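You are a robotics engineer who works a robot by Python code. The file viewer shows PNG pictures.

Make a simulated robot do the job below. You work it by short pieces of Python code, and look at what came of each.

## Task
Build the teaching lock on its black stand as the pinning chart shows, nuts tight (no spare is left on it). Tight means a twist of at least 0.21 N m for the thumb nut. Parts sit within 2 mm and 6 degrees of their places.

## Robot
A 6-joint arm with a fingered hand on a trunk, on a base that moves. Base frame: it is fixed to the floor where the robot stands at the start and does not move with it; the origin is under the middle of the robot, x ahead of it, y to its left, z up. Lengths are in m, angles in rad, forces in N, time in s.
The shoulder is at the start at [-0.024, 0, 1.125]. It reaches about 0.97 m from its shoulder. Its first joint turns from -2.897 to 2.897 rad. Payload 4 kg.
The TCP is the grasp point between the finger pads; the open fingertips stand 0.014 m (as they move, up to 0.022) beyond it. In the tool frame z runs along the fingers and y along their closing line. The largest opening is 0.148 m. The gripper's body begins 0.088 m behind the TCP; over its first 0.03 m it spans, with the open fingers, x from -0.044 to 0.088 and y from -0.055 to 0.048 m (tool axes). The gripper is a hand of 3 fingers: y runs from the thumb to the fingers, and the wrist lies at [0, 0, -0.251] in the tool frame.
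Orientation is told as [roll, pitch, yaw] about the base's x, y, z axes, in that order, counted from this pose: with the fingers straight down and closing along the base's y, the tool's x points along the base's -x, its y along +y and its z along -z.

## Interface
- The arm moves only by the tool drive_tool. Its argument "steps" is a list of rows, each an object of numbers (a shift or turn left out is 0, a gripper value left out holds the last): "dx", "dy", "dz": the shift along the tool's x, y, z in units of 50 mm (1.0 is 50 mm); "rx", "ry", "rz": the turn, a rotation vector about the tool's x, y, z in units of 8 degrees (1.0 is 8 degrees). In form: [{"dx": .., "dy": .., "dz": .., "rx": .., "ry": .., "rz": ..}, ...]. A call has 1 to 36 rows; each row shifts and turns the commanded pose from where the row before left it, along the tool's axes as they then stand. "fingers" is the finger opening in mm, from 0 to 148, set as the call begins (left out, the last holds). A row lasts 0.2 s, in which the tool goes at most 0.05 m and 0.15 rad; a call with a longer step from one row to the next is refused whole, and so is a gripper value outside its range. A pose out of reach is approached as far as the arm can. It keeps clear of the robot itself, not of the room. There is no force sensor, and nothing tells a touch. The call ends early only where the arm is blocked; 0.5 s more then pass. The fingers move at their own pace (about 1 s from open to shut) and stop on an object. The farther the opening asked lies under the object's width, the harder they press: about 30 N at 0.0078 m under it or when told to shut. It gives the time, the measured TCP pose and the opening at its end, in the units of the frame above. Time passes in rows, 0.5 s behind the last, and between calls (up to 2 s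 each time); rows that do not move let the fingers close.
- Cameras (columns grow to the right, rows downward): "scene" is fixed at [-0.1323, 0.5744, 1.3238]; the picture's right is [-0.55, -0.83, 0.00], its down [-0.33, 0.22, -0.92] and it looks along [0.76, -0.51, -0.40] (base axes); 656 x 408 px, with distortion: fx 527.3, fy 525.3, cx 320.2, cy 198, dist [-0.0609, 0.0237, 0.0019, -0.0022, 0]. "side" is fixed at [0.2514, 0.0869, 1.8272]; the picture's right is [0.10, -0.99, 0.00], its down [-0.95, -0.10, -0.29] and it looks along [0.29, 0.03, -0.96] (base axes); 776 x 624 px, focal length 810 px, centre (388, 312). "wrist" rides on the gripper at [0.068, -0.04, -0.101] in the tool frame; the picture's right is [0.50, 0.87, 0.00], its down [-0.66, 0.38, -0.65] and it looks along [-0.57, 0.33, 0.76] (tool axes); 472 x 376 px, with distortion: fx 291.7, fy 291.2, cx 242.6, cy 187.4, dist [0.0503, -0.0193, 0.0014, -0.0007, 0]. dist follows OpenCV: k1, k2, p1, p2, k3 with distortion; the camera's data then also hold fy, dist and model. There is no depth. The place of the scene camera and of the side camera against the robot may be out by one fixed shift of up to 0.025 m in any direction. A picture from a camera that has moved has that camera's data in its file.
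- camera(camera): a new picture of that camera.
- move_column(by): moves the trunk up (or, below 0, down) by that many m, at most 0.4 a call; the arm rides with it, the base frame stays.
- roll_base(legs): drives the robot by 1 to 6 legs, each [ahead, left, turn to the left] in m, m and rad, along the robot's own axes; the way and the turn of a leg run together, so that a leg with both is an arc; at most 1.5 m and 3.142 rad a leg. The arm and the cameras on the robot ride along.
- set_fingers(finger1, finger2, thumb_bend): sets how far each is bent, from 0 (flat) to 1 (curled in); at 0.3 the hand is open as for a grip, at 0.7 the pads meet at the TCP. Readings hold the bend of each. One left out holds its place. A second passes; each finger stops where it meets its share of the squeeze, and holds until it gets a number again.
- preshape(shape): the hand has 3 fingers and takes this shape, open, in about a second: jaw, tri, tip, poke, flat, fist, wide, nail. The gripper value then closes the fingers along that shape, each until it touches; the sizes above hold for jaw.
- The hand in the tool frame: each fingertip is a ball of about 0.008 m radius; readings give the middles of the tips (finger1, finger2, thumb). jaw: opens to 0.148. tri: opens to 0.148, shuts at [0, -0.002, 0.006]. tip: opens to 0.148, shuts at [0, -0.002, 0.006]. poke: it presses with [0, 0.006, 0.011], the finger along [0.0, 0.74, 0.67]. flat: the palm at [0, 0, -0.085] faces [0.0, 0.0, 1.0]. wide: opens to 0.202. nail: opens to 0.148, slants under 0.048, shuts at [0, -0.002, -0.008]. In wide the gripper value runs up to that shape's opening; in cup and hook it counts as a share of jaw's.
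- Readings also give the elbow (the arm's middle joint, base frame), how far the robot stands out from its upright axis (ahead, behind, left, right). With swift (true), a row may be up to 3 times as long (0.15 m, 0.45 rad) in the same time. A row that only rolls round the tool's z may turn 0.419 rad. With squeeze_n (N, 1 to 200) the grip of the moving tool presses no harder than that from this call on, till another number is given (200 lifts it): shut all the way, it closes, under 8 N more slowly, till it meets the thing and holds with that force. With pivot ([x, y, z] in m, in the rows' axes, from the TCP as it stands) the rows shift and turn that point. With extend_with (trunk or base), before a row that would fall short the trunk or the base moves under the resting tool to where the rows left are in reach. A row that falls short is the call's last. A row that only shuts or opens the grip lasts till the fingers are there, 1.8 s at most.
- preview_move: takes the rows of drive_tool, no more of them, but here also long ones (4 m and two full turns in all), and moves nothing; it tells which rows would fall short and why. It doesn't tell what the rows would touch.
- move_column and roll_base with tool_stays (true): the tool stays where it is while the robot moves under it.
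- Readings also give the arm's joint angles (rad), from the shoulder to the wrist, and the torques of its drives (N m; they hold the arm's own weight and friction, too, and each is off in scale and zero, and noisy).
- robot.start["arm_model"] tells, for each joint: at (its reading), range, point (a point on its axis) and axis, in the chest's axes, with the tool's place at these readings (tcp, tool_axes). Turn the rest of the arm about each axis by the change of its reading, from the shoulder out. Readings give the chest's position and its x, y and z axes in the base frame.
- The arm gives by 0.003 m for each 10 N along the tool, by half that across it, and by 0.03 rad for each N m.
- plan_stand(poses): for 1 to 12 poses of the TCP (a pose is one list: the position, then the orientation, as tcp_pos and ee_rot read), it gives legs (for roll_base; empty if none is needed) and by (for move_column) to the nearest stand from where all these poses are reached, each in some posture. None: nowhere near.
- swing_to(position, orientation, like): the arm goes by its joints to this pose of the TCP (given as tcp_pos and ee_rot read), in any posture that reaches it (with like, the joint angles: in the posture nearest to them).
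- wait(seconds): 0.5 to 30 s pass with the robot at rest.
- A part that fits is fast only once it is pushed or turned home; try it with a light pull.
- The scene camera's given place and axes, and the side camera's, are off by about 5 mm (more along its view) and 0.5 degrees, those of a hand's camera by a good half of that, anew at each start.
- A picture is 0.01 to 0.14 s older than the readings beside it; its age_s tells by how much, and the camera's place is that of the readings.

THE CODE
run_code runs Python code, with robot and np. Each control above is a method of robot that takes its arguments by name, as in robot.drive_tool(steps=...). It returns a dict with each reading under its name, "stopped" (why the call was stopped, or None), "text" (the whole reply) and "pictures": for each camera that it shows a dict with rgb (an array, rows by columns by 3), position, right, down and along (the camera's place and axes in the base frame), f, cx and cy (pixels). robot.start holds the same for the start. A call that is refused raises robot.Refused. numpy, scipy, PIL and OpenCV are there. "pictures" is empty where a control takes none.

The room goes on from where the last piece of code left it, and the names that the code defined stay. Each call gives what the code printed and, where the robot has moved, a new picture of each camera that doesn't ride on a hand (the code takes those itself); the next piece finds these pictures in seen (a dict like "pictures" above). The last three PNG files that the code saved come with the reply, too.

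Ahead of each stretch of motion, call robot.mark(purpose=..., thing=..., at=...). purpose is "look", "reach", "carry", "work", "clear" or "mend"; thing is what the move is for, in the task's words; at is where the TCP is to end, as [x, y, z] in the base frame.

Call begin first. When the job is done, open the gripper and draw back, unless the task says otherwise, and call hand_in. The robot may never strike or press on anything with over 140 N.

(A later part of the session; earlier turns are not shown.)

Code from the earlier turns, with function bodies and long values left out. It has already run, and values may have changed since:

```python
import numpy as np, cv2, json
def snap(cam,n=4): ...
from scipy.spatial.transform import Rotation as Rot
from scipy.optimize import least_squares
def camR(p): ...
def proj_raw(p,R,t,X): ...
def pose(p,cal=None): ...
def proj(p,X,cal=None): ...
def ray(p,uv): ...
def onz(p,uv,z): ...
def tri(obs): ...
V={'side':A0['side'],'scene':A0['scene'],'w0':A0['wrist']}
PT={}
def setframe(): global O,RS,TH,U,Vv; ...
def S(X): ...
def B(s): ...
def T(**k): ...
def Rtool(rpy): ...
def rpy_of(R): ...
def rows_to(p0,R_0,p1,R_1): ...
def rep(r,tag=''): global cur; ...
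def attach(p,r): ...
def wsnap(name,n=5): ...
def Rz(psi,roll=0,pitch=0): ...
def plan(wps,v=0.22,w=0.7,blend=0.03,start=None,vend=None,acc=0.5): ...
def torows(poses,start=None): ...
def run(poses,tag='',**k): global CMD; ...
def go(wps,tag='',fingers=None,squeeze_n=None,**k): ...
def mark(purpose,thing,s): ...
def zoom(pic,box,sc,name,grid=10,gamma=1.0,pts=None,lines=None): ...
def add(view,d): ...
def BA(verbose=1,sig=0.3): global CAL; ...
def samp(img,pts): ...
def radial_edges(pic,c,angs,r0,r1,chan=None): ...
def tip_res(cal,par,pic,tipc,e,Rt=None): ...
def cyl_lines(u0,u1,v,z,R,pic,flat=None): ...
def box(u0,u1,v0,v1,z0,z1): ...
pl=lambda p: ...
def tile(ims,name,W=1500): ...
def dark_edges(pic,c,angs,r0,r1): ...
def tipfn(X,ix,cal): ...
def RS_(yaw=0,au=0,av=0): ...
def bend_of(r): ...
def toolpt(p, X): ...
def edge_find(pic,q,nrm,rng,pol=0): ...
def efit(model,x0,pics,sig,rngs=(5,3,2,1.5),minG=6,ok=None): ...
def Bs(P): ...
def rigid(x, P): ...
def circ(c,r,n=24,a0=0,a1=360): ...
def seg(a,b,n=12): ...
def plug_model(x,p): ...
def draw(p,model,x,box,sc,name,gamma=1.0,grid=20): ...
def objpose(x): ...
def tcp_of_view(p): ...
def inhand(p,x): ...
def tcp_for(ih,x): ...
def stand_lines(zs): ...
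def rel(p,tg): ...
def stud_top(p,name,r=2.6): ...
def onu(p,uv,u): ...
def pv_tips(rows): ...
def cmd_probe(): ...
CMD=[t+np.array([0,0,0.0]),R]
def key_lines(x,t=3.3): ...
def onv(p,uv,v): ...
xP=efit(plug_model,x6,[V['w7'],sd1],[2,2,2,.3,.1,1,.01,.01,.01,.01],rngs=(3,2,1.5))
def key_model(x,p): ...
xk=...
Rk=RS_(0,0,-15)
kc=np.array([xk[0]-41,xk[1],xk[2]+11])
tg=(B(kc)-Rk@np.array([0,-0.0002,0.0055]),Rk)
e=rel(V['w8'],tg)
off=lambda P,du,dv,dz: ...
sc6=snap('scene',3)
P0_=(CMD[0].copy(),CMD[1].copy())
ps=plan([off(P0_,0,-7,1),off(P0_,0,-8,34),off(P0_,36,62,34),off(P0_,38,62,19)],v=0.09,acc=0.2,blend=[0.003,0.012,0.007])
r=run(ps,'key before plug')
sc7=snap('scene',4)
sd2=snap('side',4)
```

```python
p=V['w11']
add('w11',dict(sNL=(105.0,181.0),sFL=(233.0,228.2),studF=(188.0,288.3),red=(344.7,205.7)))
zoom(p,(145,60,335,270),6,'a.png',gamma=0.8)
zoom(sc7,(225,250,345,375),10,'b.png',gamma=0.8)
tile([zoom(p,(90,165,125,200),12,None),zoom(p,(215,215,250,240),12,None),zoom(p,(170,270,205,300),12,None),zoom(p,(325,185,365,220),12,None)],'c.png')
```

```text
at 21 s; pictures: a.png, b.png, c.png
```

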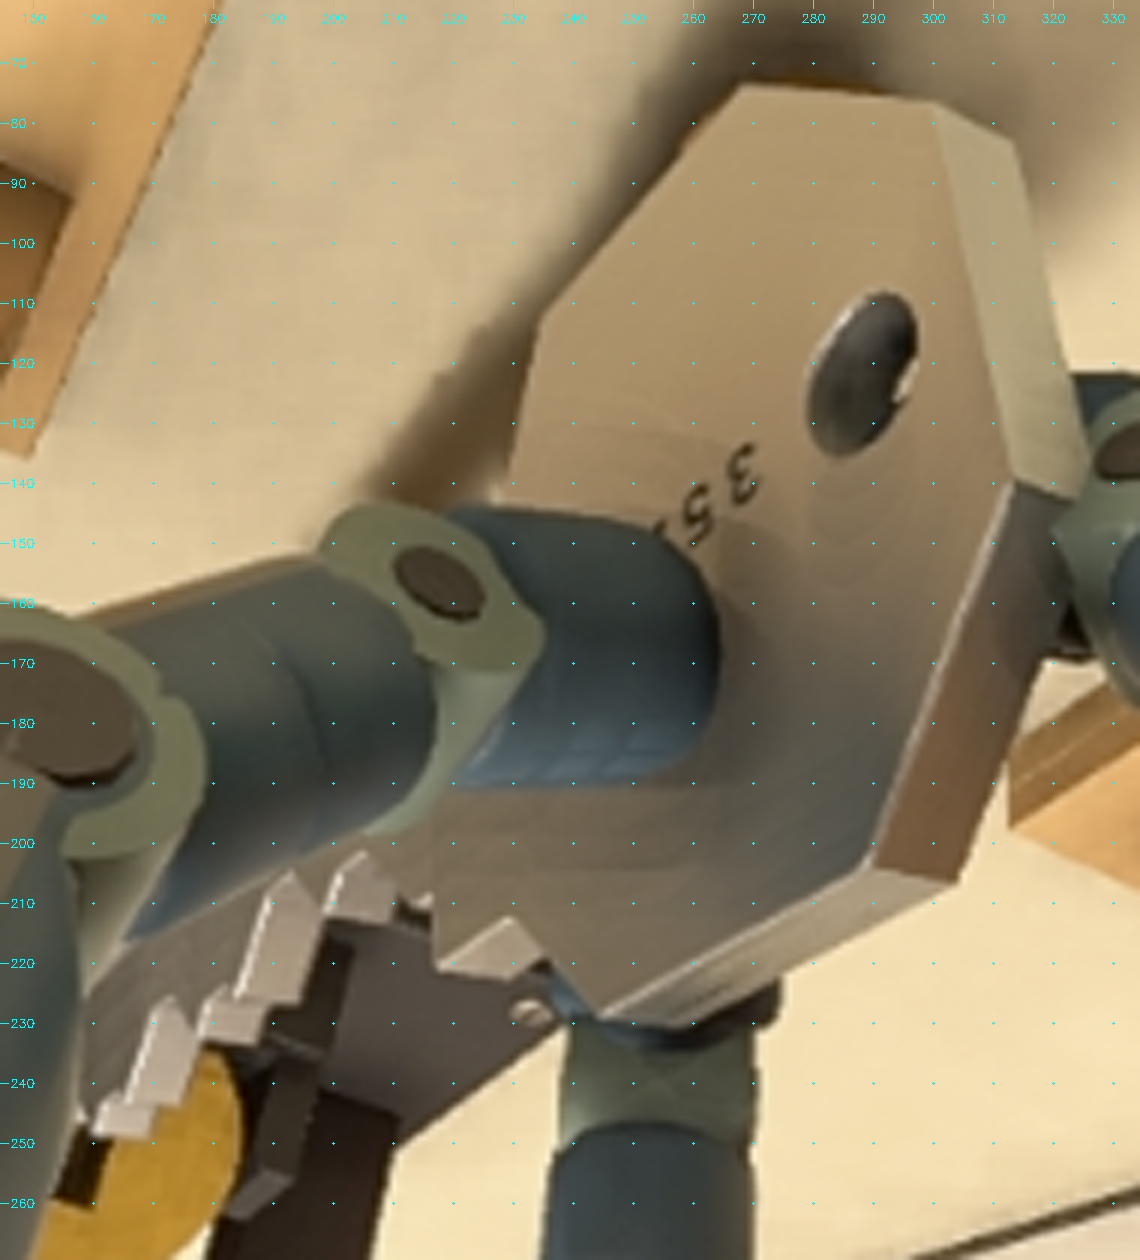

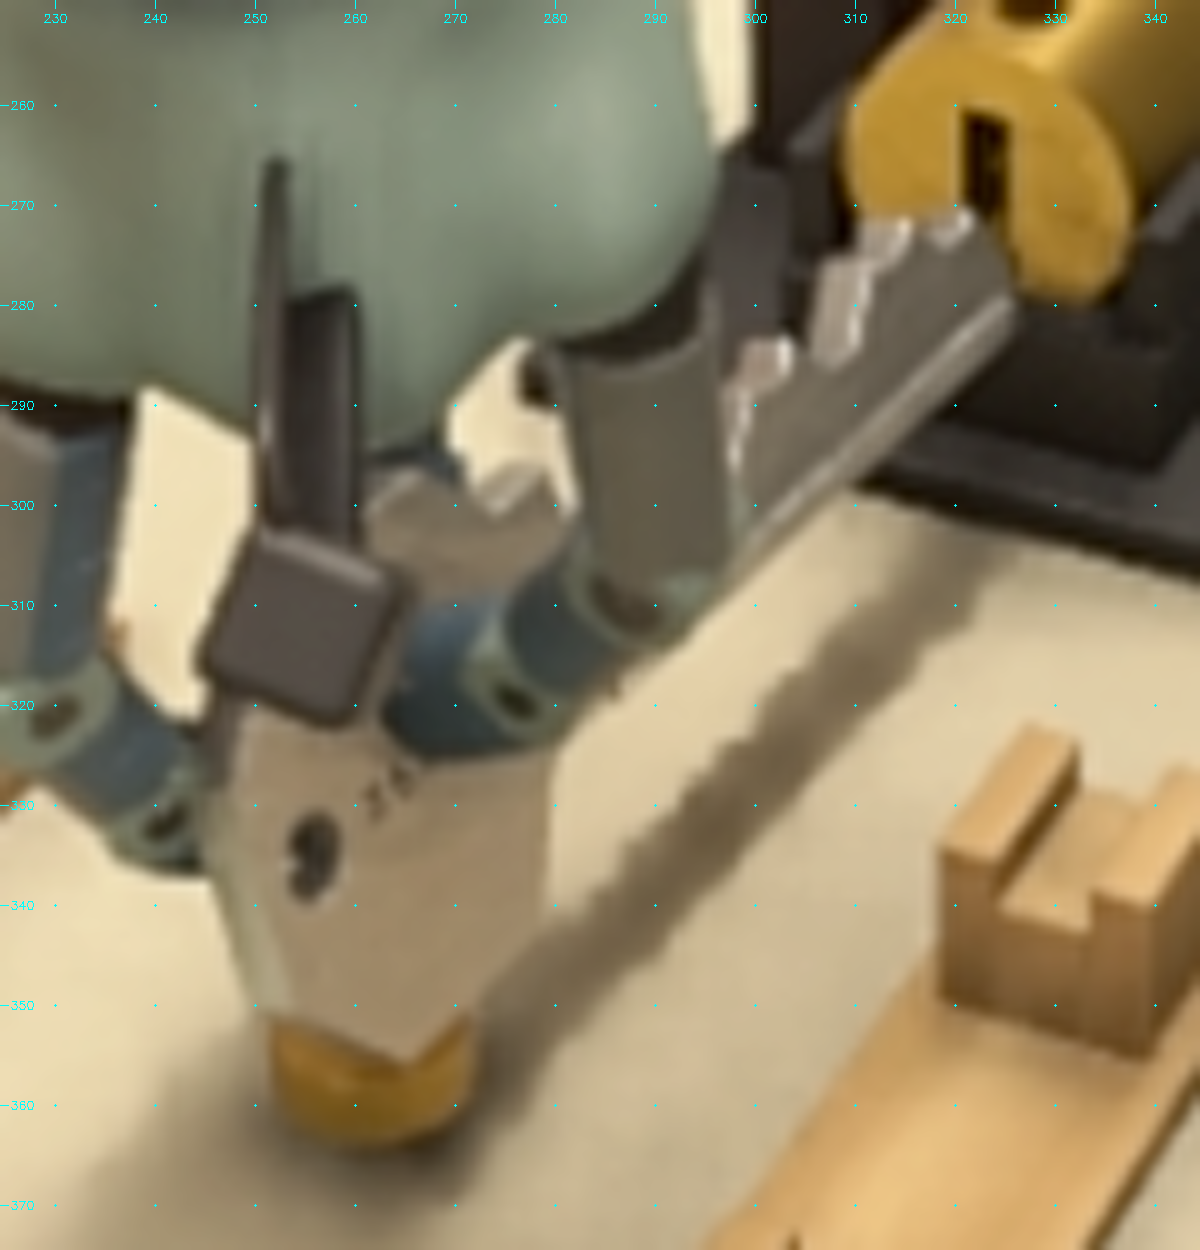

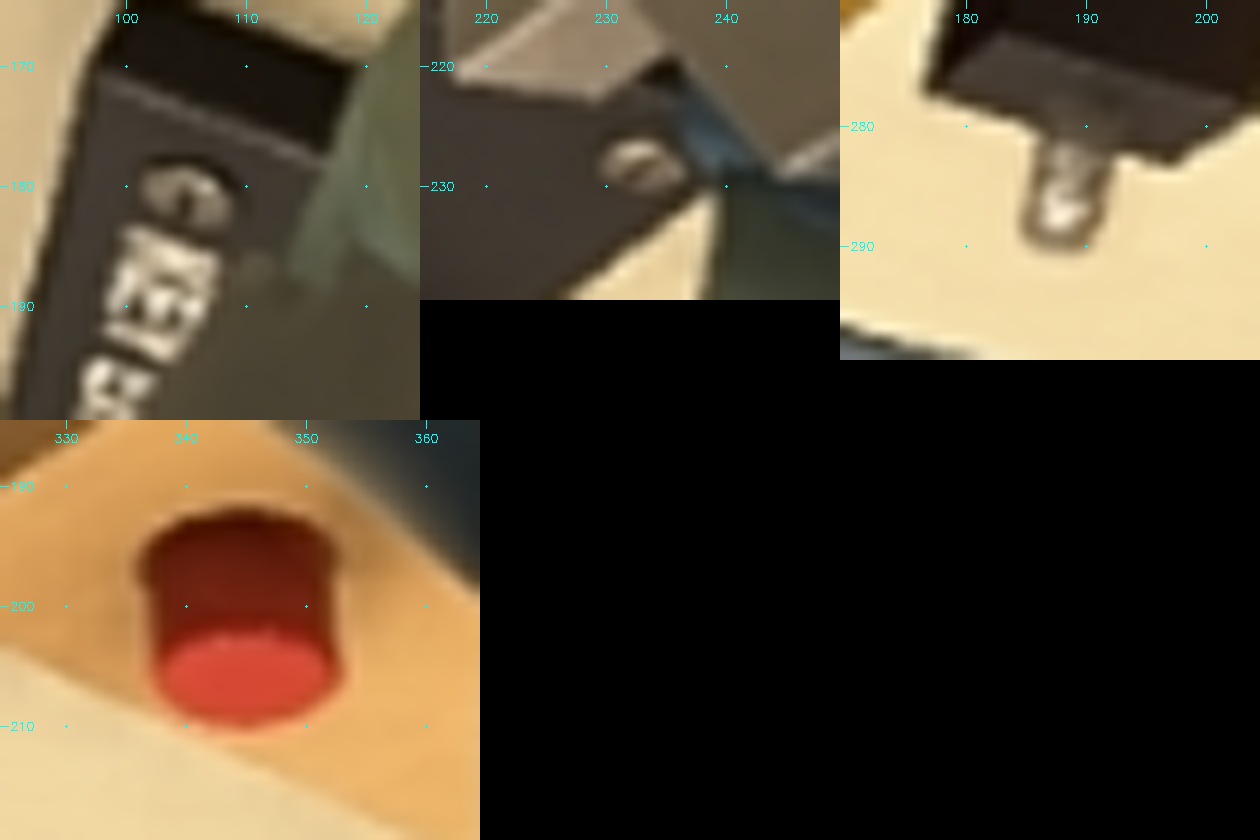

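```python
add('w11',dict(sNL=(105.0,181.0),sFL=(232.9,228.3),studF=(187.6,289.5),red=(345.1,206.1)))
BA(1)
t=3.7
cp=np.array([(-58,-t,-37.7),(-76,-t,-18.5),(-76,t,-18.5),(-76,-t,13.5),(-58,-t,32.8),(-58,t,32.8),(-25.8,-t,32.8),(-25.8,-t,-37.7),(0,-t,19.8),(0,t,19.8),(-14.2,-t,19.8)])
cu=np.array([(267.8,73.3),(300.4,76.4),(313.3,82.8),(313.2,139.5),(289.3,204),(304,206.3),(244.2,229.2),(234.2,113.7),(217,221),(229.5,222.7),(229.3,212)])
sp=np.array([(17,0,1.9),(35,0,-3),(53,0,4.3),(71,0,-.5),(89,0,6.8),(107,0,1.9)]); su=np.array([(242,398),(257.2,394),(270.3,386),(286.3,382.2),(299.3,374),(314.7,370.3)])
s=least_squares(lambda y:np.r_[(proj(V['w11'],rigid(y,cp))-cu).ravel(),(proj(sd2,rigid(y,sp))-su).ravel()],[-200,0,895,-20,3,0]); print(s.x,np.round(s.fun,1))
def key_model2(x,p):
    t=x[6]; L=[]; c=(S(pose(p)[1])-x[:3])@Rot.from_euler('xyz',x[3:6],degrees=True).as_matrix()
    for s in(-1,1):
        L+=[seg((-75,s*t,14.6),(-59,s*t,31.7),10),seg((-56.5,s*t,32.8),(-27,s*t,32.8),16),seg((-13,s*t,19.8),(-1,s*t,19.8),6),seg((39,s*t,-2),(46.5,s*t,5.5),6),seg((75,s*t,0.5),(82.5,s*t,8),6),seg((-76,s*t,-17),(-76,s*t,12),14)]
        for a,z in [(17,1.9),(35,-3),(53,4.3),(71,-.5),(89,6.8),(107,1.9)]: L.append(seg((a-2,s*t,z),(a+2,s*t,z),3))
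    for a,z in [(-76,13.5),(-58,32.8),(-76,-18.5),(0,19.8)]: L.append(seg((a,-2.5,z),(a,2.5,z),5))
    L+=[seg((-75,-t,-19.6),(-59,-t,-36.6),10),seg((-57,-t,-37.7),(-27,-t,-37.7),14),seg((-25,-t,-36.3),(-18,-t,-23.8),8),seg((-24.8,-t,31.7),(-15,-t,20.7),8)]
    if p['cam']!='wrist':
        L+=[seg((3,-5.5,-17),(112,-5.5,-17),30),seg((113.5,-t,3.3),(120,-t,-8),6)]
    return [rigid(x,l) for l in L]
def okk(p,q):
    if p['cam']=='scene': return q[:,0]>xs_cut
    if p['cam']=='side': return q[:,0]>sd_cut
    return np.ones(len(q),bool)
xs_cut=300; sd_cut=215
x11=efit(key_model2,np.r_[s.x,3.7],[V['w11'],sd2,sc7],[2,2,2,2,2,2,.2],rngs=(1.5,1.2),ok=okk)
tile([draw(V['w11'],key_model2,x11,(145,60,335,270),4,None),draw(sc7,key_model2,x11,(235,255,345,365),6,None),draw(sd2,key_model2,x11,(190,350,340,440),8,None)],'a.png')
IH=inhand(V['w11'],x11); print(IH[0]*1000)
print('tip',S(rigid(x11,[(119.5,0,-17)])),'bow bottom',S(rigid(x11,[(-58,0,-37.7),(-25.8,0,-37.7)])))
tg=tcp_for(IH,(-62.45-120.8-3,0,890.4,0,0,0)); print(S(tg[0]),np.degrees(rpy_of(tg[1])))
```

```text
frame [0.5111 0.1066 0.    ] [31.5983 31.5799]
cost 52.66638868311648 {'side': array([  2.9,   0.2, -11.1,   6.5,   8.6,  -2.4]), 'scene': array([ 2.4, -9.3,  9. ,  0.2,  2.3,  0.2]), 'wrist': array([ 1.9,  1.4, -1. , -3.5,  3.6, -0.2])} sd wrist [0.4 0.4 0.6 1.4 1.5 1.6]
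w0 tcp corr [-0.3 -0.7  0.1] [-0.6  0.8 -0.5] rms 0.14 max 0.5
w1 tcp corr [ 0.3 -0.1  0.3] [-0.4 -1.   0. ] rms 0.12 max 0.4
w2 tcp corr [ 0.2 -1.1  0.2] [-0.7  1.   1.9] rms 0.35 max 0.9
w3 tcp corr [-0.9  0.2  0.2] [-0.1 -0.   1. ] rms 0.12 max 0.3
w5 tcp corr [0.5 0.6 0.3] [ 0.4 -1.3 -0.3] rms 0.11 max 0.2
w6 tcp corr [-0.   0.1 -0.8] [-1.2 -0.5 -0.6] rms 0.13 max 0.2
w7 tcp corr [-0.3  0.7 -0.3] [1.5 1.3 1.8] rms 0.17 max 0.3
w8 tcp corr [1.2 0.4 0.1] [ 0.3 -0.8 -1.3] rms 0.25 max 0.7
w11 tcp corr [-0.6 -0.   0.1] [ 1.1 -0.4 -0.5] rms 0.17 max 0.4
[-200.6021    0.9699  900.1407  -14.7985    1.6013   -4.0072] [ 0.9 -0.4 -0.2 -0.7 -0.4 -0.5  0.9 -0.9  0.3  0.3 -0.4  0.9 -0.1  0.5  0.4 -1.3 -0.2  0.4 -1.1  0.4  0.6  0.4  0.6 -0.7  0.9 -0.4  1.2 -0.6  0.4 -0.4  0.8
 -0.4  0.4 -0.2]
efit [-200.08    1.4   899.54  -14.5     1.64   -4.01    4.08] n 387 med 0.25 sd [0.09 0.06 0.11 0.1  0.07 0.04 0.04]
[-36.3908   9.5344  26.4636]
tip [[-81.6905 -11.167  879.6681]] bow bottom [[-259.6182   -3.8785  864.7223]
 [-227.5103   -6.1311  863.7995]]
[-227.903   -15.8247  901.8072] [ 15.0861 -17.0209 -58.781 ]
at 21 s; pictures: a.png
```

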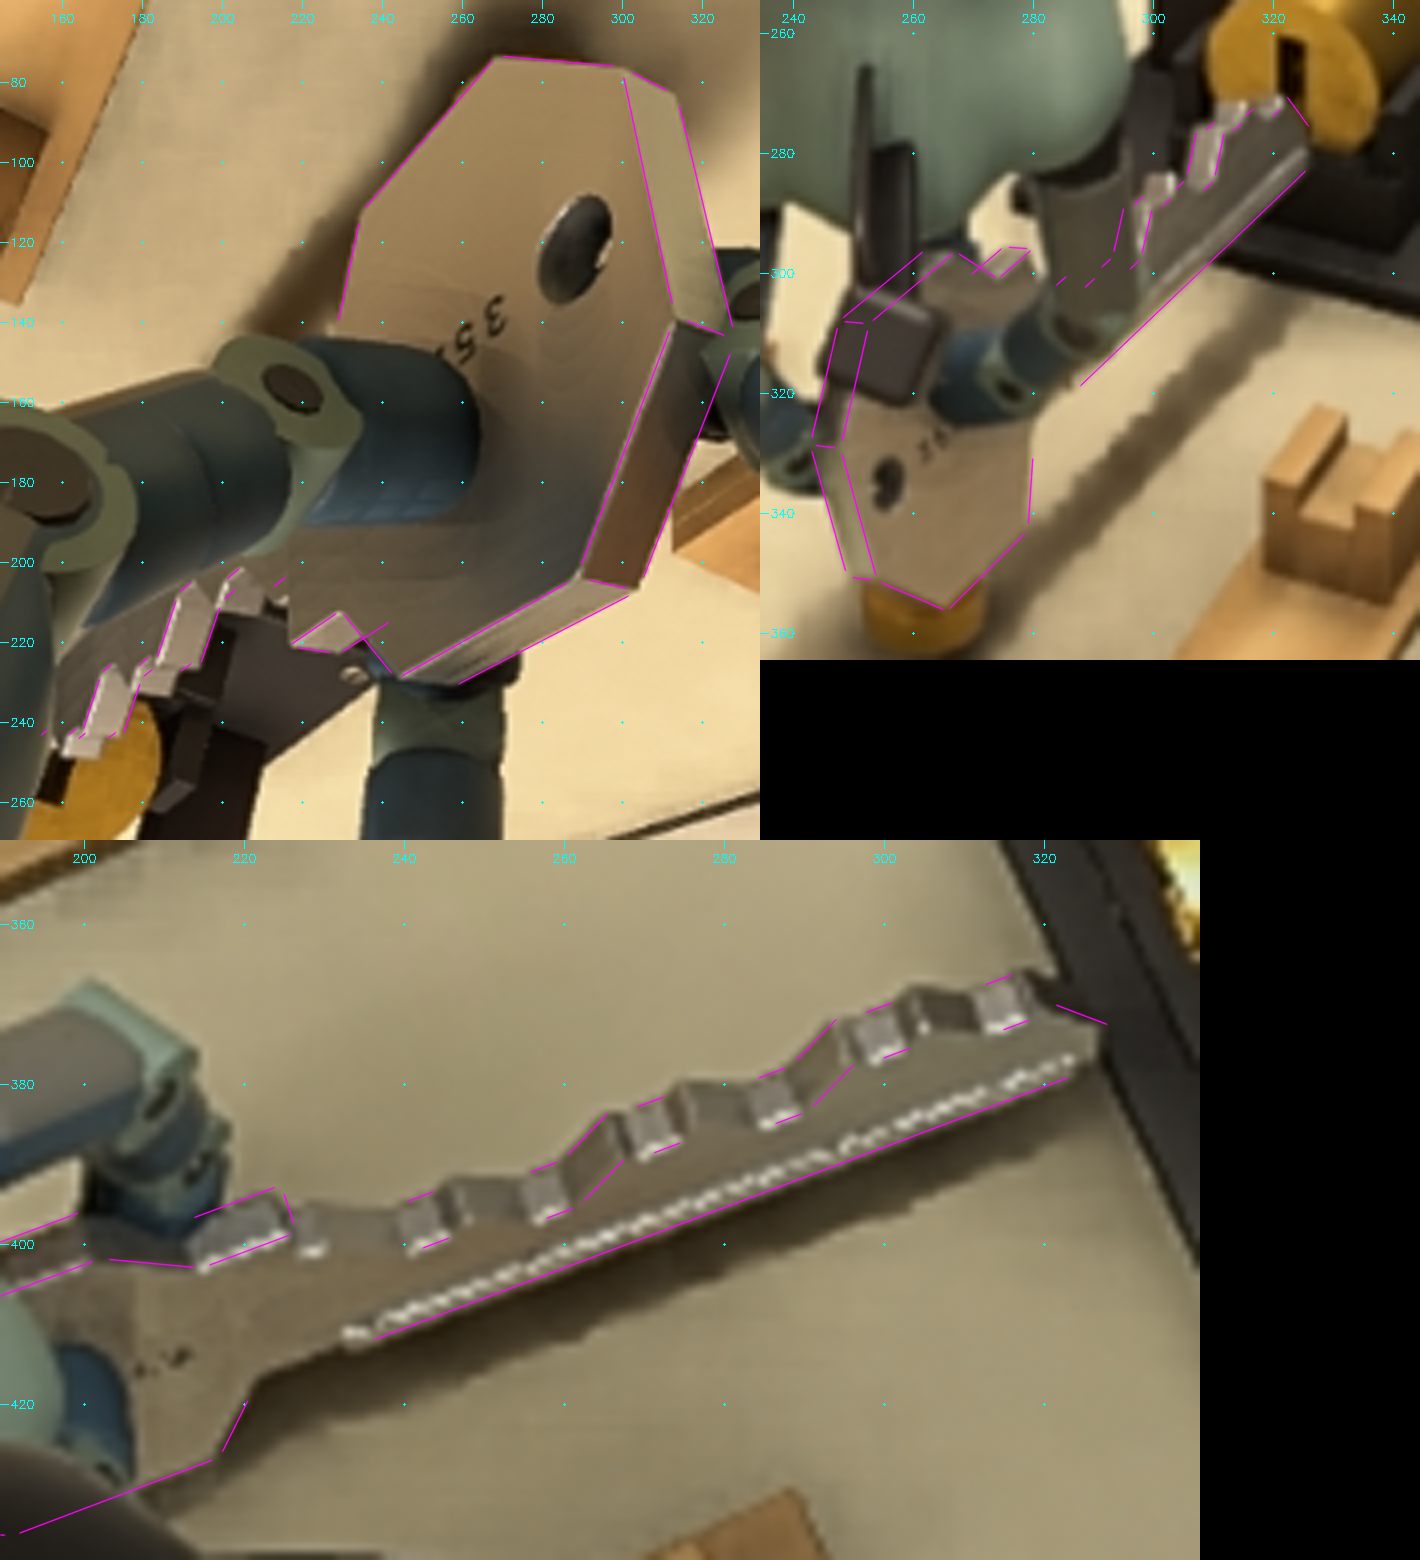

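```python
def keypose(tip,roll=0,pitch=0,yaw=0):
    R=Rot.from_euler('xyz',[roll,pitch,yaw],degrees=True).as_matrix()
    return np.r_[np.array(tip,float)-R@np.array([119.5,0,-17]),roll,pitch,yaw]
xa=keypose((-76,-2,879),-2,1.6,-0.5); xb=keypose((-68,0,875),0,1.5,0)
print(S(rigid(xb,[(-58,0,-37.7),(-25.8,0,-37.7)])))
ps=plan([rel(V['w11'],tcp_for(IH,xa)),rel(V['w11'],tcp_for(IH,xb))],v=0.03,w=0.25,acc=0.1,blend=0.003)
print(robot.preview_move(steps=torows(ps))['text'])
r=run(ps,'key entry')
wsnap('w12'); sc8=snap('scene',4); sd3=snap('side',4)
zoom(V['w12'],(0,0,472,376),3,'a.png',grid=20,pts=proj(V['w12'],np.array([PT[n] for n in ('sFL','sNL','sNR','studF','studN','nutN','red')])),lines=[S(l) for l in key_model2(np.r_[xb,4],V['w12'])])
tile([zoom(sd3,(220,320,380,440),6,None,gamma=0.8),zoom(sc8,(280,240,350,320),8,None,gamma=0.8)],'b.png',1600)
```

```text
[[-245.981    -0.      858.9535]
 [-213.7921   -0.      858.1106]]
every row is in reach
fingertips at the last pose, as now bent (base frame): [[0.388, 0.321, 0.903], [0.407, 0.289, 0.913], [0.382, 0.296, 0.91]]
key entry t 23.5 stop None tcp [0.3785 0.2931 0.9087] S [-228.3  -15.3  908.7] rpy [ 14.84 -15.24 -58.9 ] open 0.0124 fingers bend [0.59, 0.59, 0.86]
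   tips [[20.5, 21.7, 8.0], [-19.5, 20.8, 6.8], [-0.5, 5.4, -1.0]] q [-0.977, 0.363, 0.0, 2.32, -1.115, 0.511, 1.414] tau [-1.4, -13.55, -0.07, -4.5, -0.34, 0.29, -0.07]
   rows 8 meas-cmd S mm [ 0.4  0.9 -0.1] mrad [-2.5  6.5 -3. ]
cam raw-minus-model (tool mm) [ 0.4 -2.3 -0.7] rot mrad [-1.5 -0.   2.2]
at 23 s; pictures: scene, side, a.png, b.png
```

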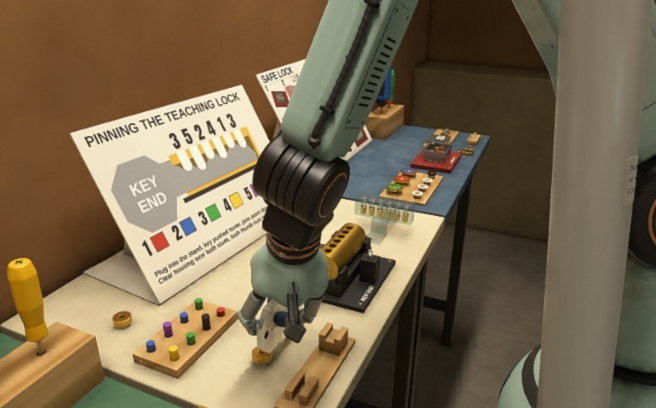

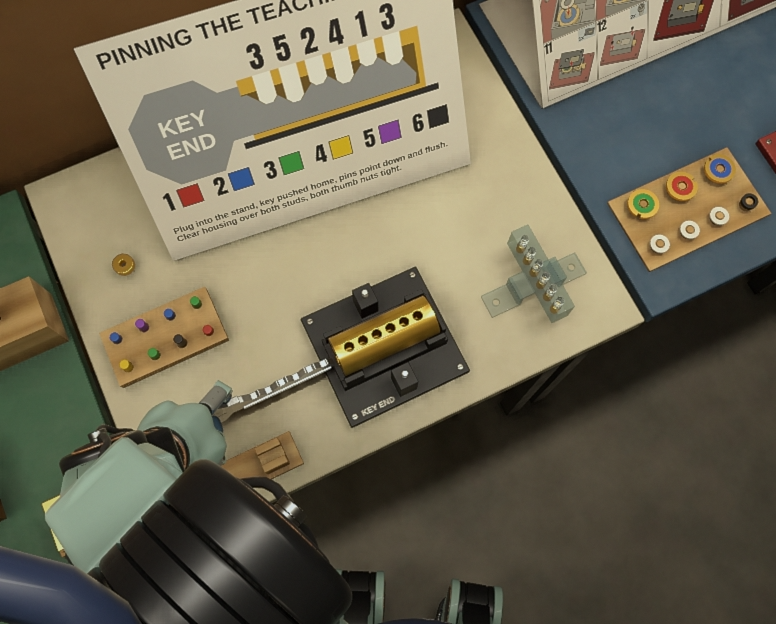

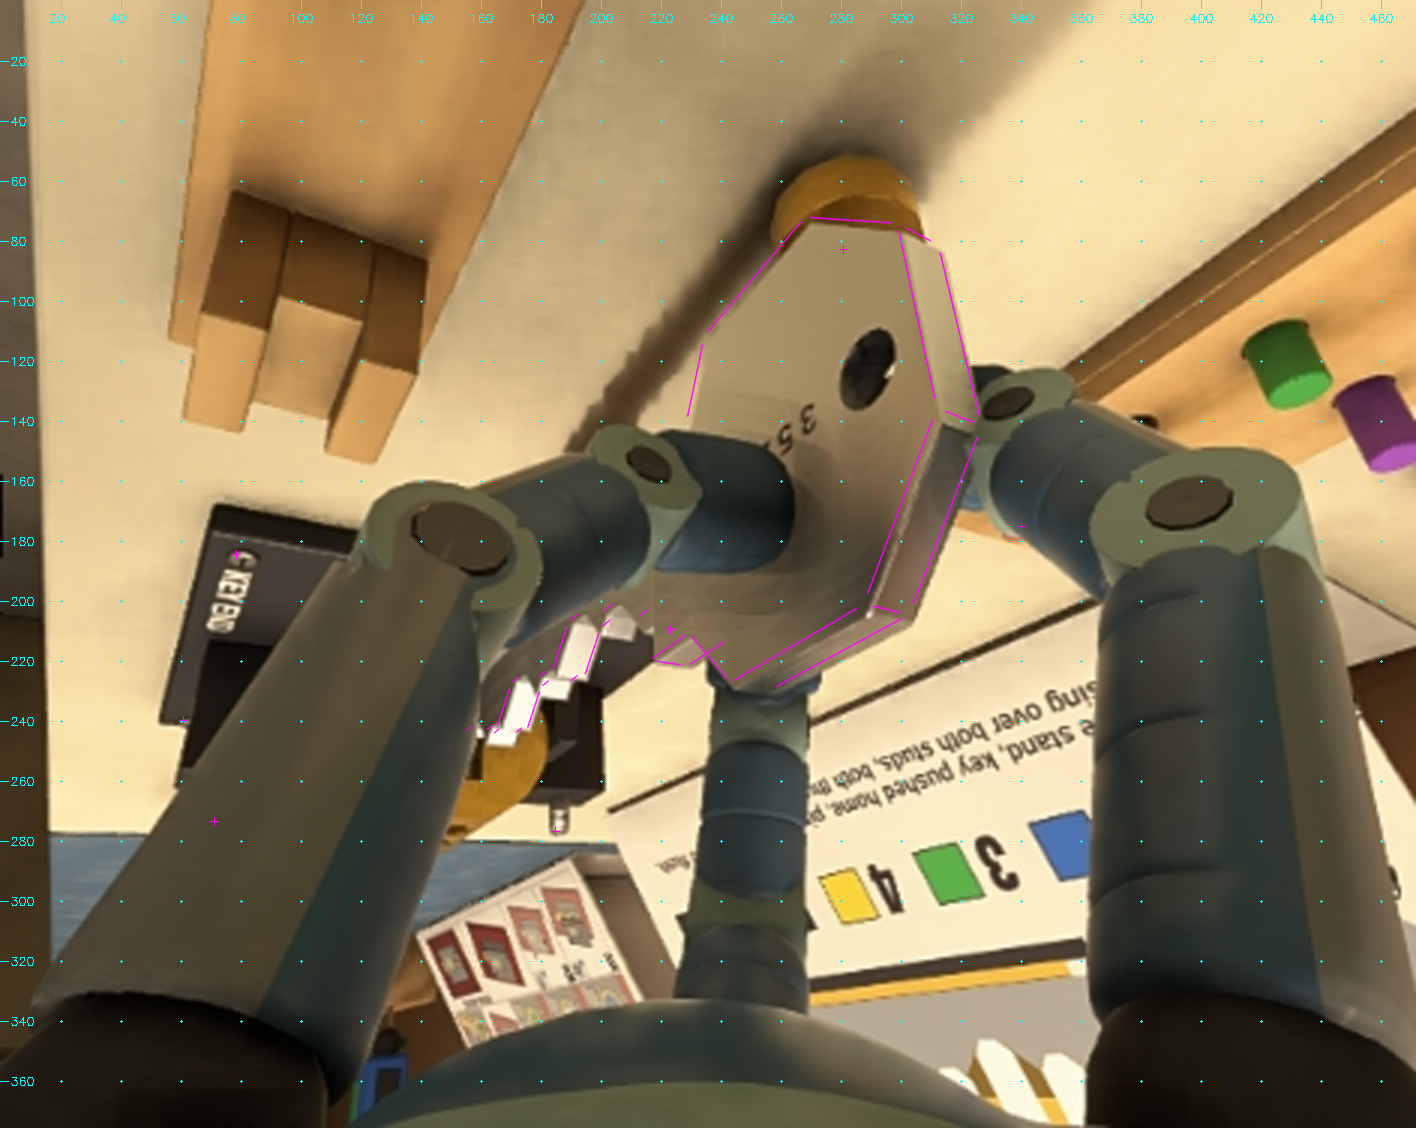

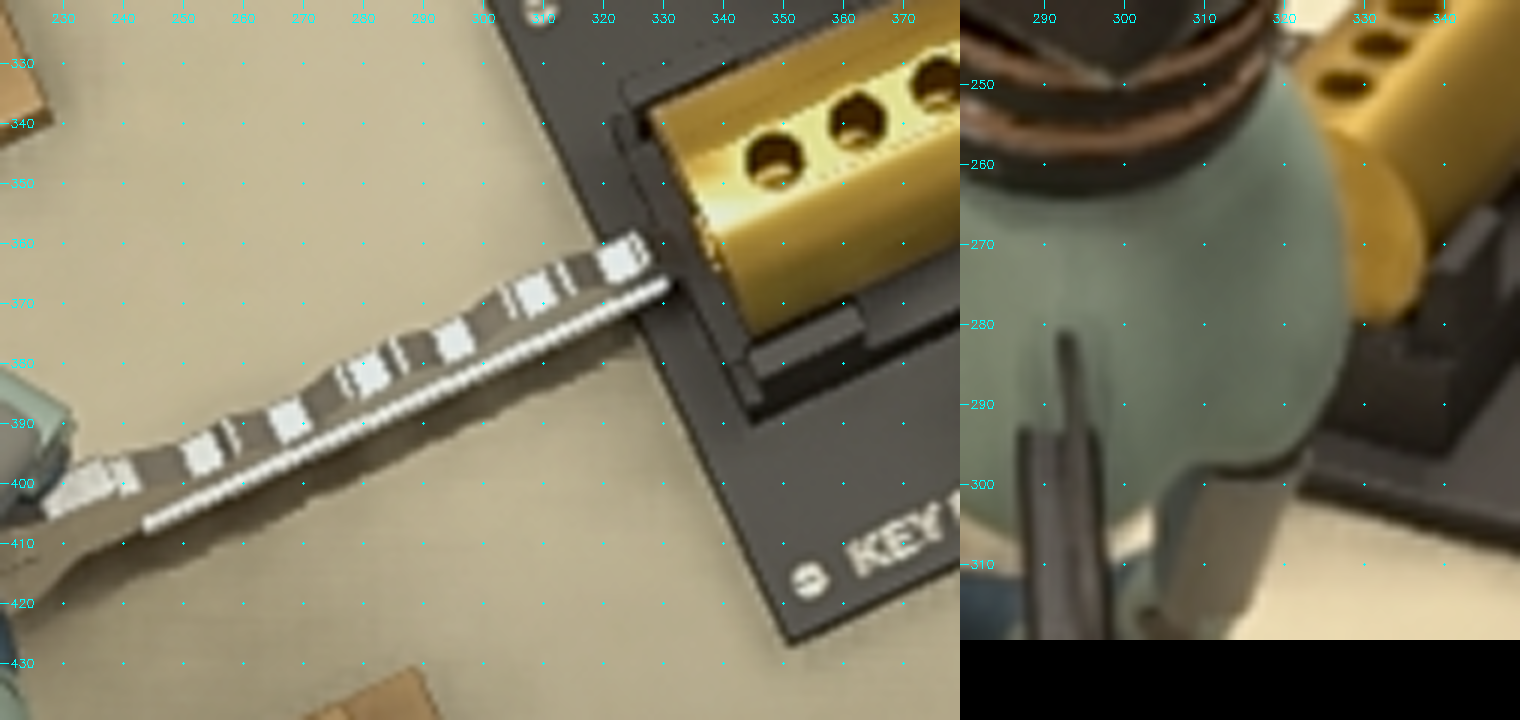

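```python
p=V['w12']
tile([zoom(p,(65,170,100,200),12,None),zoom(p,(170,260,205,290),12,None),zoom(p,(405,100,472,165),7,None),zoom(p,(140,190,235,290),9,None,gamma=0.8)],'a.png')
def blob(pic,uv,r=3.2,thr=0.5,sign=1):
    g=pic['rgb'].astype(float).mean(2); c=np.array(uv,float)
    for it in range(4):
        gx,gy=np.meshgrid(np.arange(-r,r+.01,.2),np.arange(-r,r+.01,.2)); m=gx**2+gy**2<=r*r
        P=np.c_[gx[m],gy[m]]+c; s=sign*samp(g,P); lo,hi=np.percentile(s,5),np.percentile(s,95)
        w=np.clip((s-lo)/(hi-lo)-thr+0.2,0,0.4); c=(P*w[:,None]).sum(0)/w.sum()
    return c
f_rack=np.array([blob(V['side'],u,4) for u in [(239,467.4),(253.8,460.3),(267.2,453.4),(281.8,447.2),(295.2,440.2),(309.2,434)]])
f_now=np.array([blob(sd3,u,4) for u in [(253,395.2),(267.7,389.3),(280.7,381.8),(295,376.2),(308.2,368.6),(322.3,363)]])
print(f_rack,f_now)
print('rack',np.round([S(onz(V['side'],u,(882.4+z)/1000)) for u,z in zip(f_rack,sp[:,2])],1))
print('now',np.round([S(onz(sd3,u,S(rigid(xb,[q]))[0,2]/1000)) for u,q in zip(f_now,sp)],1))
xs=efit(plug_model,xP,[sd3],[2,2,.01,.01,.01,1,.01,.01,.01,.01],rngs=(2,1.5))
```

```text
[[239.0571 467.2878]
 [254.0871 461.0503]
 [267.2053 453.6394]
 [281.8211 447.5005]
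 [295.223  440.1245]
 [309.6314 433.9501]] [[253.2362 395.1498]
 [267.7214 389.4859]
 [281.0501 381.7428]
 [295.1956 376.176 ]
 [308.7411 368.4833]
 [322.824  363.0396]]
rack [[-220.3  -69.6  884.3]
 [-202.3  -69.7  879.4]
 [-184.6  -69.7  886.7]
 [-166.6  -69.8  881.9]
 [-148.8  -69.9  889.2]
 [-130.8  -69.8  884.3]]
now [[-171.7   -1.5  896.6]
 [-153.9   -1.3  891.2]
 [-135.8   -1.3  898. ]
 [-118.    -1.   892.8]
 [ -99.8   -1.1  899.6]
 [ -81.8   -1.   894.2]]
efit [ -0.4   -0.55 889.87  -0.19   0.21  -0.24  24.85  23.31   5.95  62.45] n 226 med 0.2 sd [0.07 0.07 0.01 0.01 0.01 0.11 0.01 0.01 0.06 0.01]
at 23 s; pictures: a.png
```

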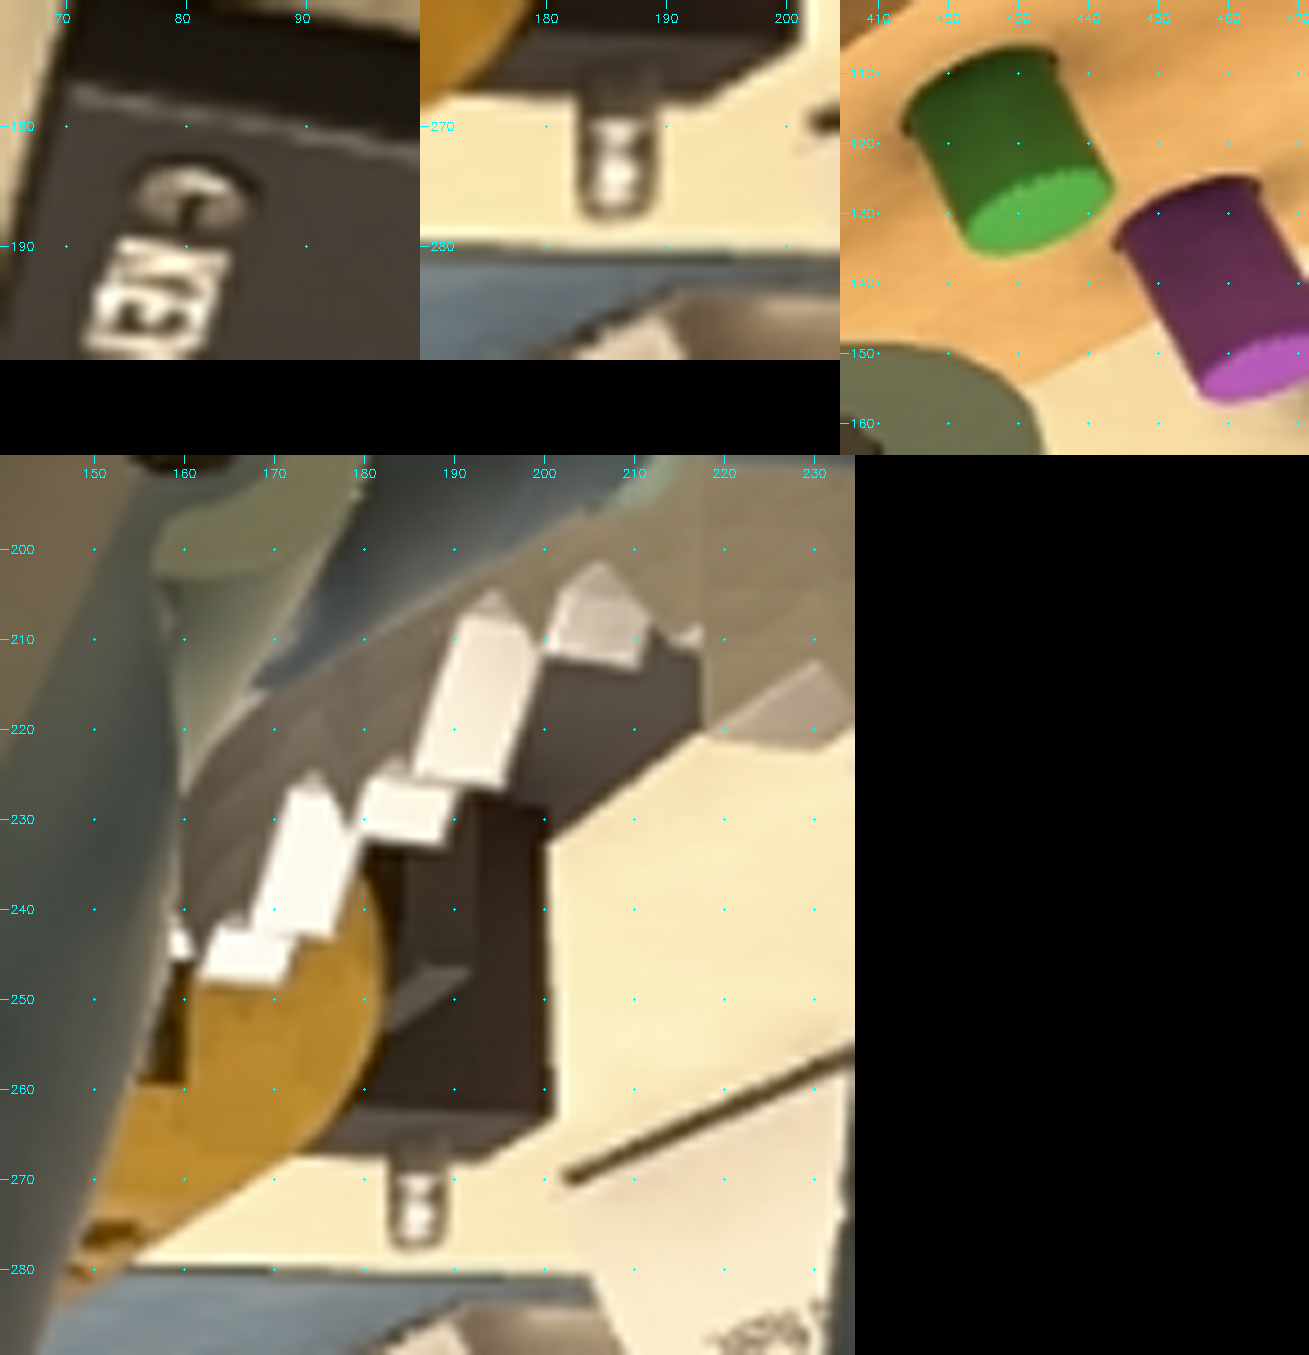

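```python
add('w12',dict(sNL=(80.4,186.3),studF=(185.6,277.3),greenB=(433.0,129.8),purple=(466.3,152.2)))
BA(1)
pk=np.array([(23.3,5.2),(47.5,6.5),(59.4,7.8),(83.5,9),(95.5,10.3)])
def key_model3(x,p):
    t=x[6]; L=[]
    if p['cam']=='wrist':
        for s in(-1,1):
            L+=[seg((-75,s*t,14.6),(-59,s*t,31.7),10),seg((-56.5,s*t,32.8),(-27,s*t,32.8),16),seg((-76,s*t,-17),(-76,s*t,12),14),seg((40,s*t,-1),(46.5,s*t,5.5),8),seg((76,s*t,1.5),(82.5,s*t,8),8)]
        for a,z in [(-76,13.5),(-58,32.8),(-76,-18.5),(0,19.8)]+[tuple(q) for q in pk]: L.append(seg((a,-2.5,z),(a,2.5,z),6))
        if p is not V['w8'] and p is not V['w9']: L+=[seg((-75,-t,-19.6),(-59,-t,-36.6),10),seg((-57,-t,-37.7),(-27,-t,-37.7),14),seg((-25,-t,-36.3),(-18,-t,-23.8),8),seg((-24.8,-t,31.7),(-15,-t,20.7),8)]
    else:
        for a,z in [(17,1.9),(35,-3),(53,4.3),(71,-.5),(89,6.8),(107,1.9)]:
            for s in(-1,1): L.append(seg((a-2,s*t,z),(a+2,s*t,z),5))
    return [rigid(x,l) for l in L]
x12=efit(key_model3,np.r_[xb,3.9],[V['w12'],sd3],[2,2,2,2,2,2,.2],rngs=(3,2,1.2))
x12w=efit(key_model3,np.r_[xb,3.9],[V['w12']],[2,2,2,2,2,2,.2],rngs=(3,2,1.2))
x8=efit(key_model3,np.r_[xk[:6],3.9],[V['w8'],V['side']],[2,2,2,2,2,2,.2],rngs=(2,1.2))
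for x in (x12,x12w): print('tip',np.round(S(rigid(x,[(119.5,0,-17),(114.7,0,-17),(119.5,0,0)])),2))
xP=efit(plug_model,xP,[V['w7'],sd3],[2,2,2,.3,.1,1,.01,.01,.01,.01],rngs=(2,1.5))
def face_lines(x):
    u=-62.45
    return [S(rigid(x,l)) for l in [np.array([(u,-4.35,-11.7),(u,-4.35,12.8),(u,4.35,12.8),(u,4.35,-11.7),(u,6.5,-11.7),(u,6.5,-17.2),(u,-6.5,-17.2),(u,-6.5,-11.7),(u,-4.35,-11.7)])]+cyl_lines(u,62,0,0,24.85,V['w12'],-21)[:1]]
tile([zoom(p,(140,190,235,290),9,None,gamma=0.8,lines=face_lines(xP)+[S(l) for l in key_model3(x12,p)]),zoom(V['w8'],(160,270,220,335),10,None,gamma=0.8,lines=face_lines(xP)),zoom(sc7,(303,250,343,285),16,None,gamma=0.8,lines=face_lines(xP)),zoom(V['w11'],(140,225,195,290),10,None,gamma=0.8,lines=face_lines(xP))],'a.png')
print('keyway corner w12',onu(p,[(160.3,259.4)],xP[0]-62.45),'w11',onu(V['w11'],[(160.5,260.8)],xP[0]-62.45))
```

```text
frame [0.5111 0.1068 0.    ] [31.5436 31.5406]
cost 56.54741076737938 {'side': array([  3.5,   0.1, -11.2,   6.6,   8. ,  -1.6]), 'scene': array([ 2.1, -9.8,  9.1,  0. ,  2.6,  1. ]), 'wrist': array([ 1.8,  1.4, -1.2, -3.9,  3.6,  0.6])} sd wrist [0.4 0.4 0.6 1.3 1.5 1.5]
w0 tcp corr [-0.4 -0.5  0. ] [-0.5  0.9 -0.4] rms 0.14 max 0.5
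w1 tcp corr [ 0.2 -0.   0.2] [-0.3 -1.   0. ] rms 0.12 max 0.4
w2 tcp corr [ 0.2 -1.1  0.3] [-0.7  1.   1.9] rms 0.36 max 1.0
w3 tcp corr [-0.8  0.2  0.3] [-0.1 -0.   0.9] rms 0.12 max 0.3
w5 tcp corr [0.5 0.7 0.3] [ 0.5 -1.2 -0.3] rms 0.1 max 0.2
w6 tcp corr [ 0.   0.1 -0.7] [-1.1 -0.4 -0.6] rms 0.12 max 0.2
w7 tcp corr [-0.2  0.8 -0.2] [1.5 1.4 1.8] rms 0.18 max 0.3
w8 tcp corr [1.3 0.7 0.2] [ 0.6 -0.7 -1.1] rms 0.27 max 0.7
w11 tcp corr [-0.4  0.2  0.3] [ 1.2 -0.3 -0.3] rms 0.13 max 0.3
w12 tcp corr [-0.3 -1.  -0.7] [-0.4 -0.  -0.9] rms 0.16 max 0.3
efit [-187.33   -0.66  895.35   -0.01    2.28    0.16    3.91] n 262 med 0.25 sd [0.1  0.08 0.08 0.11 0.06 0.06 0.04]
efit [-187.2    -0.44  895.25   -0.05    2.23    0.22    3.95] n 201 med 0.19 sd [0.1  0.09 0.08 0.1  0.06 0.06 0.04]
efit [-235.77  -69.12  880.86   -0.48   -0.15   -0.1     3.72] n 226 med 0.34 sd [0.13 0.09 0.21 0.18 0.1  0.06 0.04]
tip [[-68.61  -0.34 873.6 ]
 [-73.4   -0.36 873.79]
 [-67.93  -0.34 890.59]]
tip [[-68.46   0.   873.61]
 [-73.25  -0.02 873.8 ]
 [-67.79   0.02 890.6 ]]
efit [  0.04  -0.5  890.27  -0.13   0.21  -0.27  24.85  23.31   6.33  62.45] n 458 med 0.21 sd [0.06 0.03 0.07 0.09 0.05 0.03 0.01 0.01 0.01 0.01]
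keyway corner w12 [-62.4084   5.0781 902.9042] w11 [-62.4084   4.8021 902.5127]
at 23 s; pictures: a.png
```

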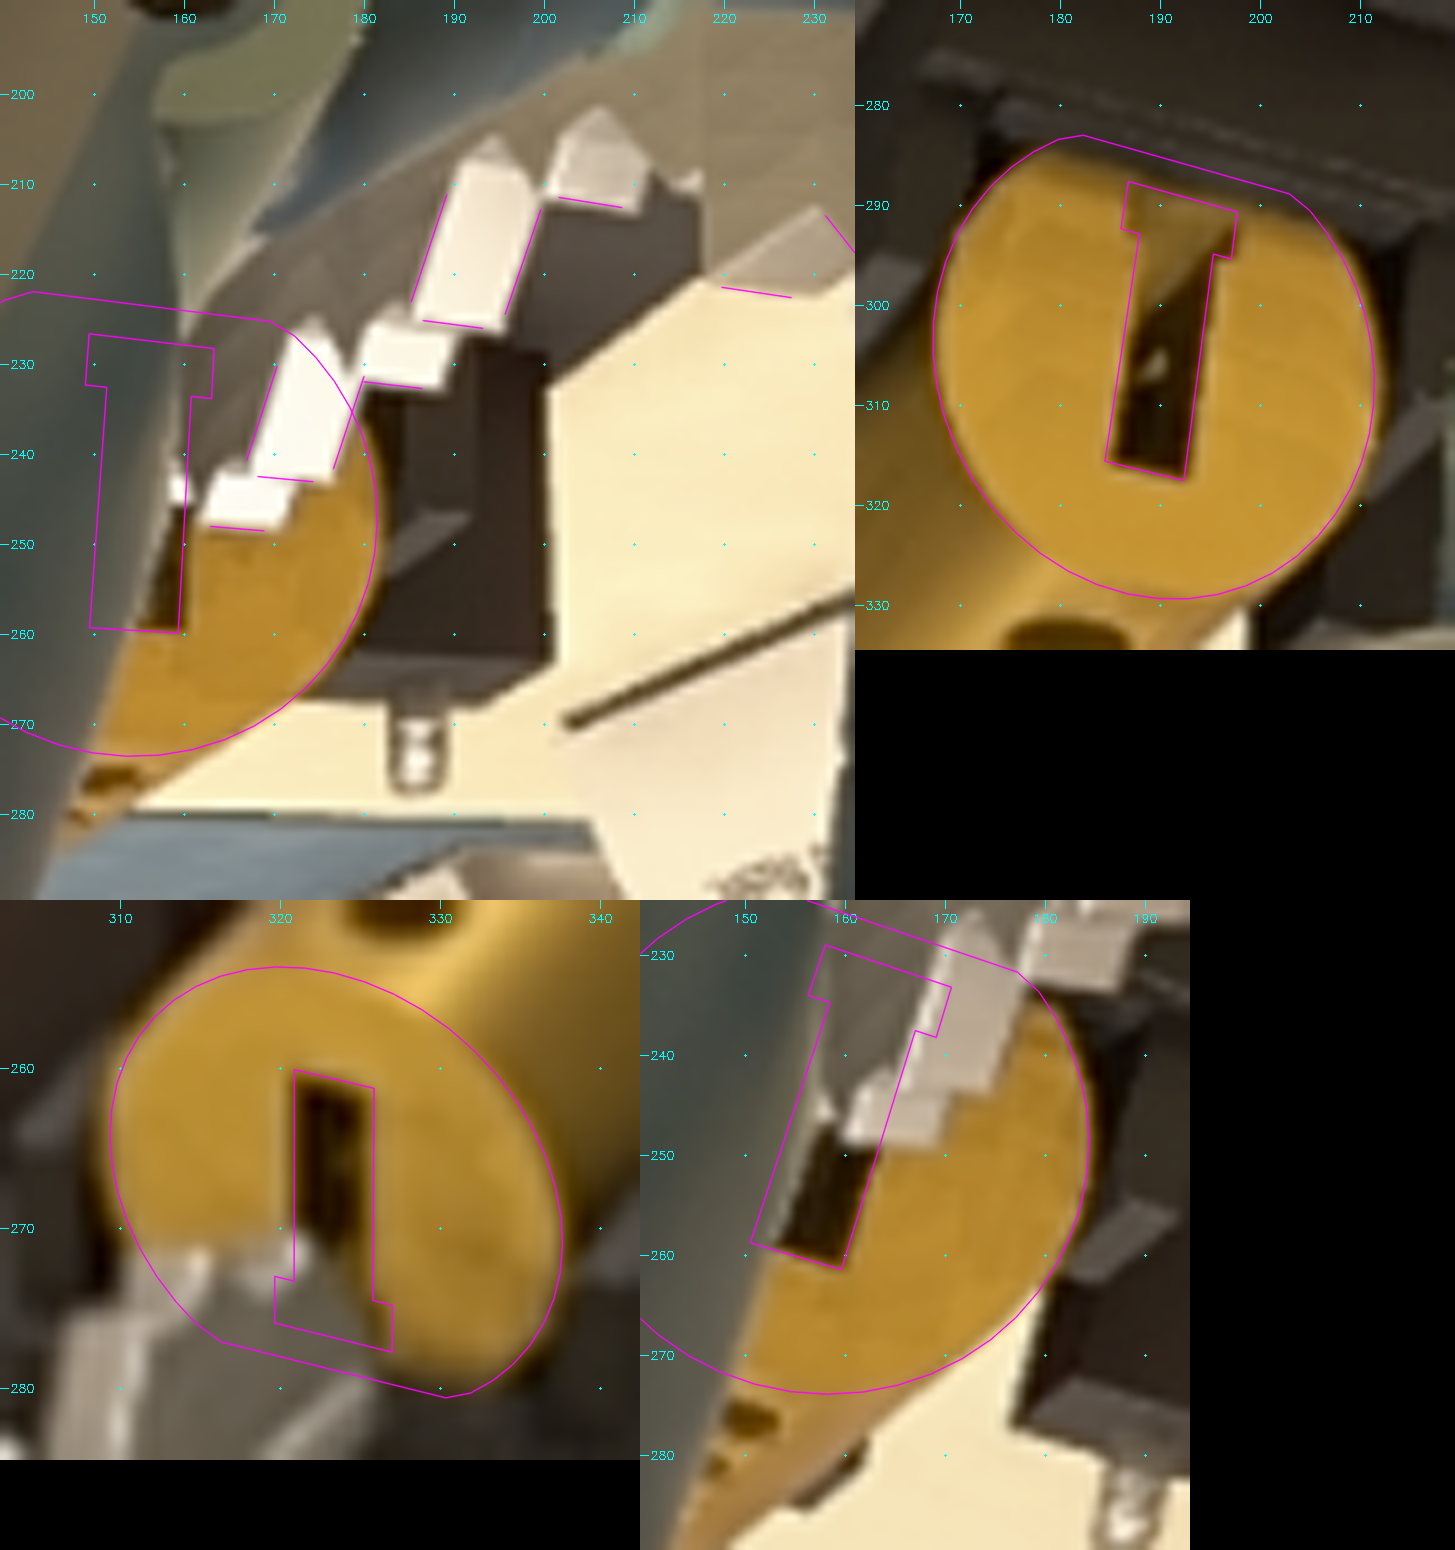

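```python
IH=inhand(V['w12'],x12w)
xc=keypose((-65.8,0.3,873.7),0,0.7,0)
r=go([rel(V['w12'],tcp_for(IH,xc))],'key at mouth',v=0.01,w=0.06,acc=0.05)
def measure_key(name,x0):
    p=wsnap(name); sd=snap('side',4)
    return p,sd
p,sd4=measure_key('w13',xc)
tile([zoom(p,(65,170,100,200),12,None),zoom(p,(170,260,205,290),12,None),zoom(p,(405,100,472,165),7,None),zoom(p,(140,190,235,290),9,None,gamma=0.8),zoom(sd4,(300,335,360,385),10,None,gamma=0.8)],'a.png')
```

```text
key at mouth t 24.7 stop None tcp [0.379  0.2915 0.9041] S [-226.5  -16.   904.1] rpy [ 15.01 -16.84 -58.84] open 0.0124 fingers bend [0.59, 0.59, 0.86]
   tips [[20.5, 21.7, 8.0], [-20.6, 21.1, 7.2], [-0.5, 5.4, -1.0]] q [-0.988, 0.384, 0.0, 2.314, -1.148, 0.534, 1.45] tau [-0.93, -14.0, -0.03, -3.54, -0.34, 0.34, 0.0]
   rows 4 meas-cmd S mm [ 0.3 -0.4 -0.5] mrad [-0.7  5.2  2.6]
cam raw-minus-model (tool mm) [ 1.2  1.1 -1.8] rot mrad [-0.1  0.5  1.3]
at 25 s; pictures: scene, side, a.png
```

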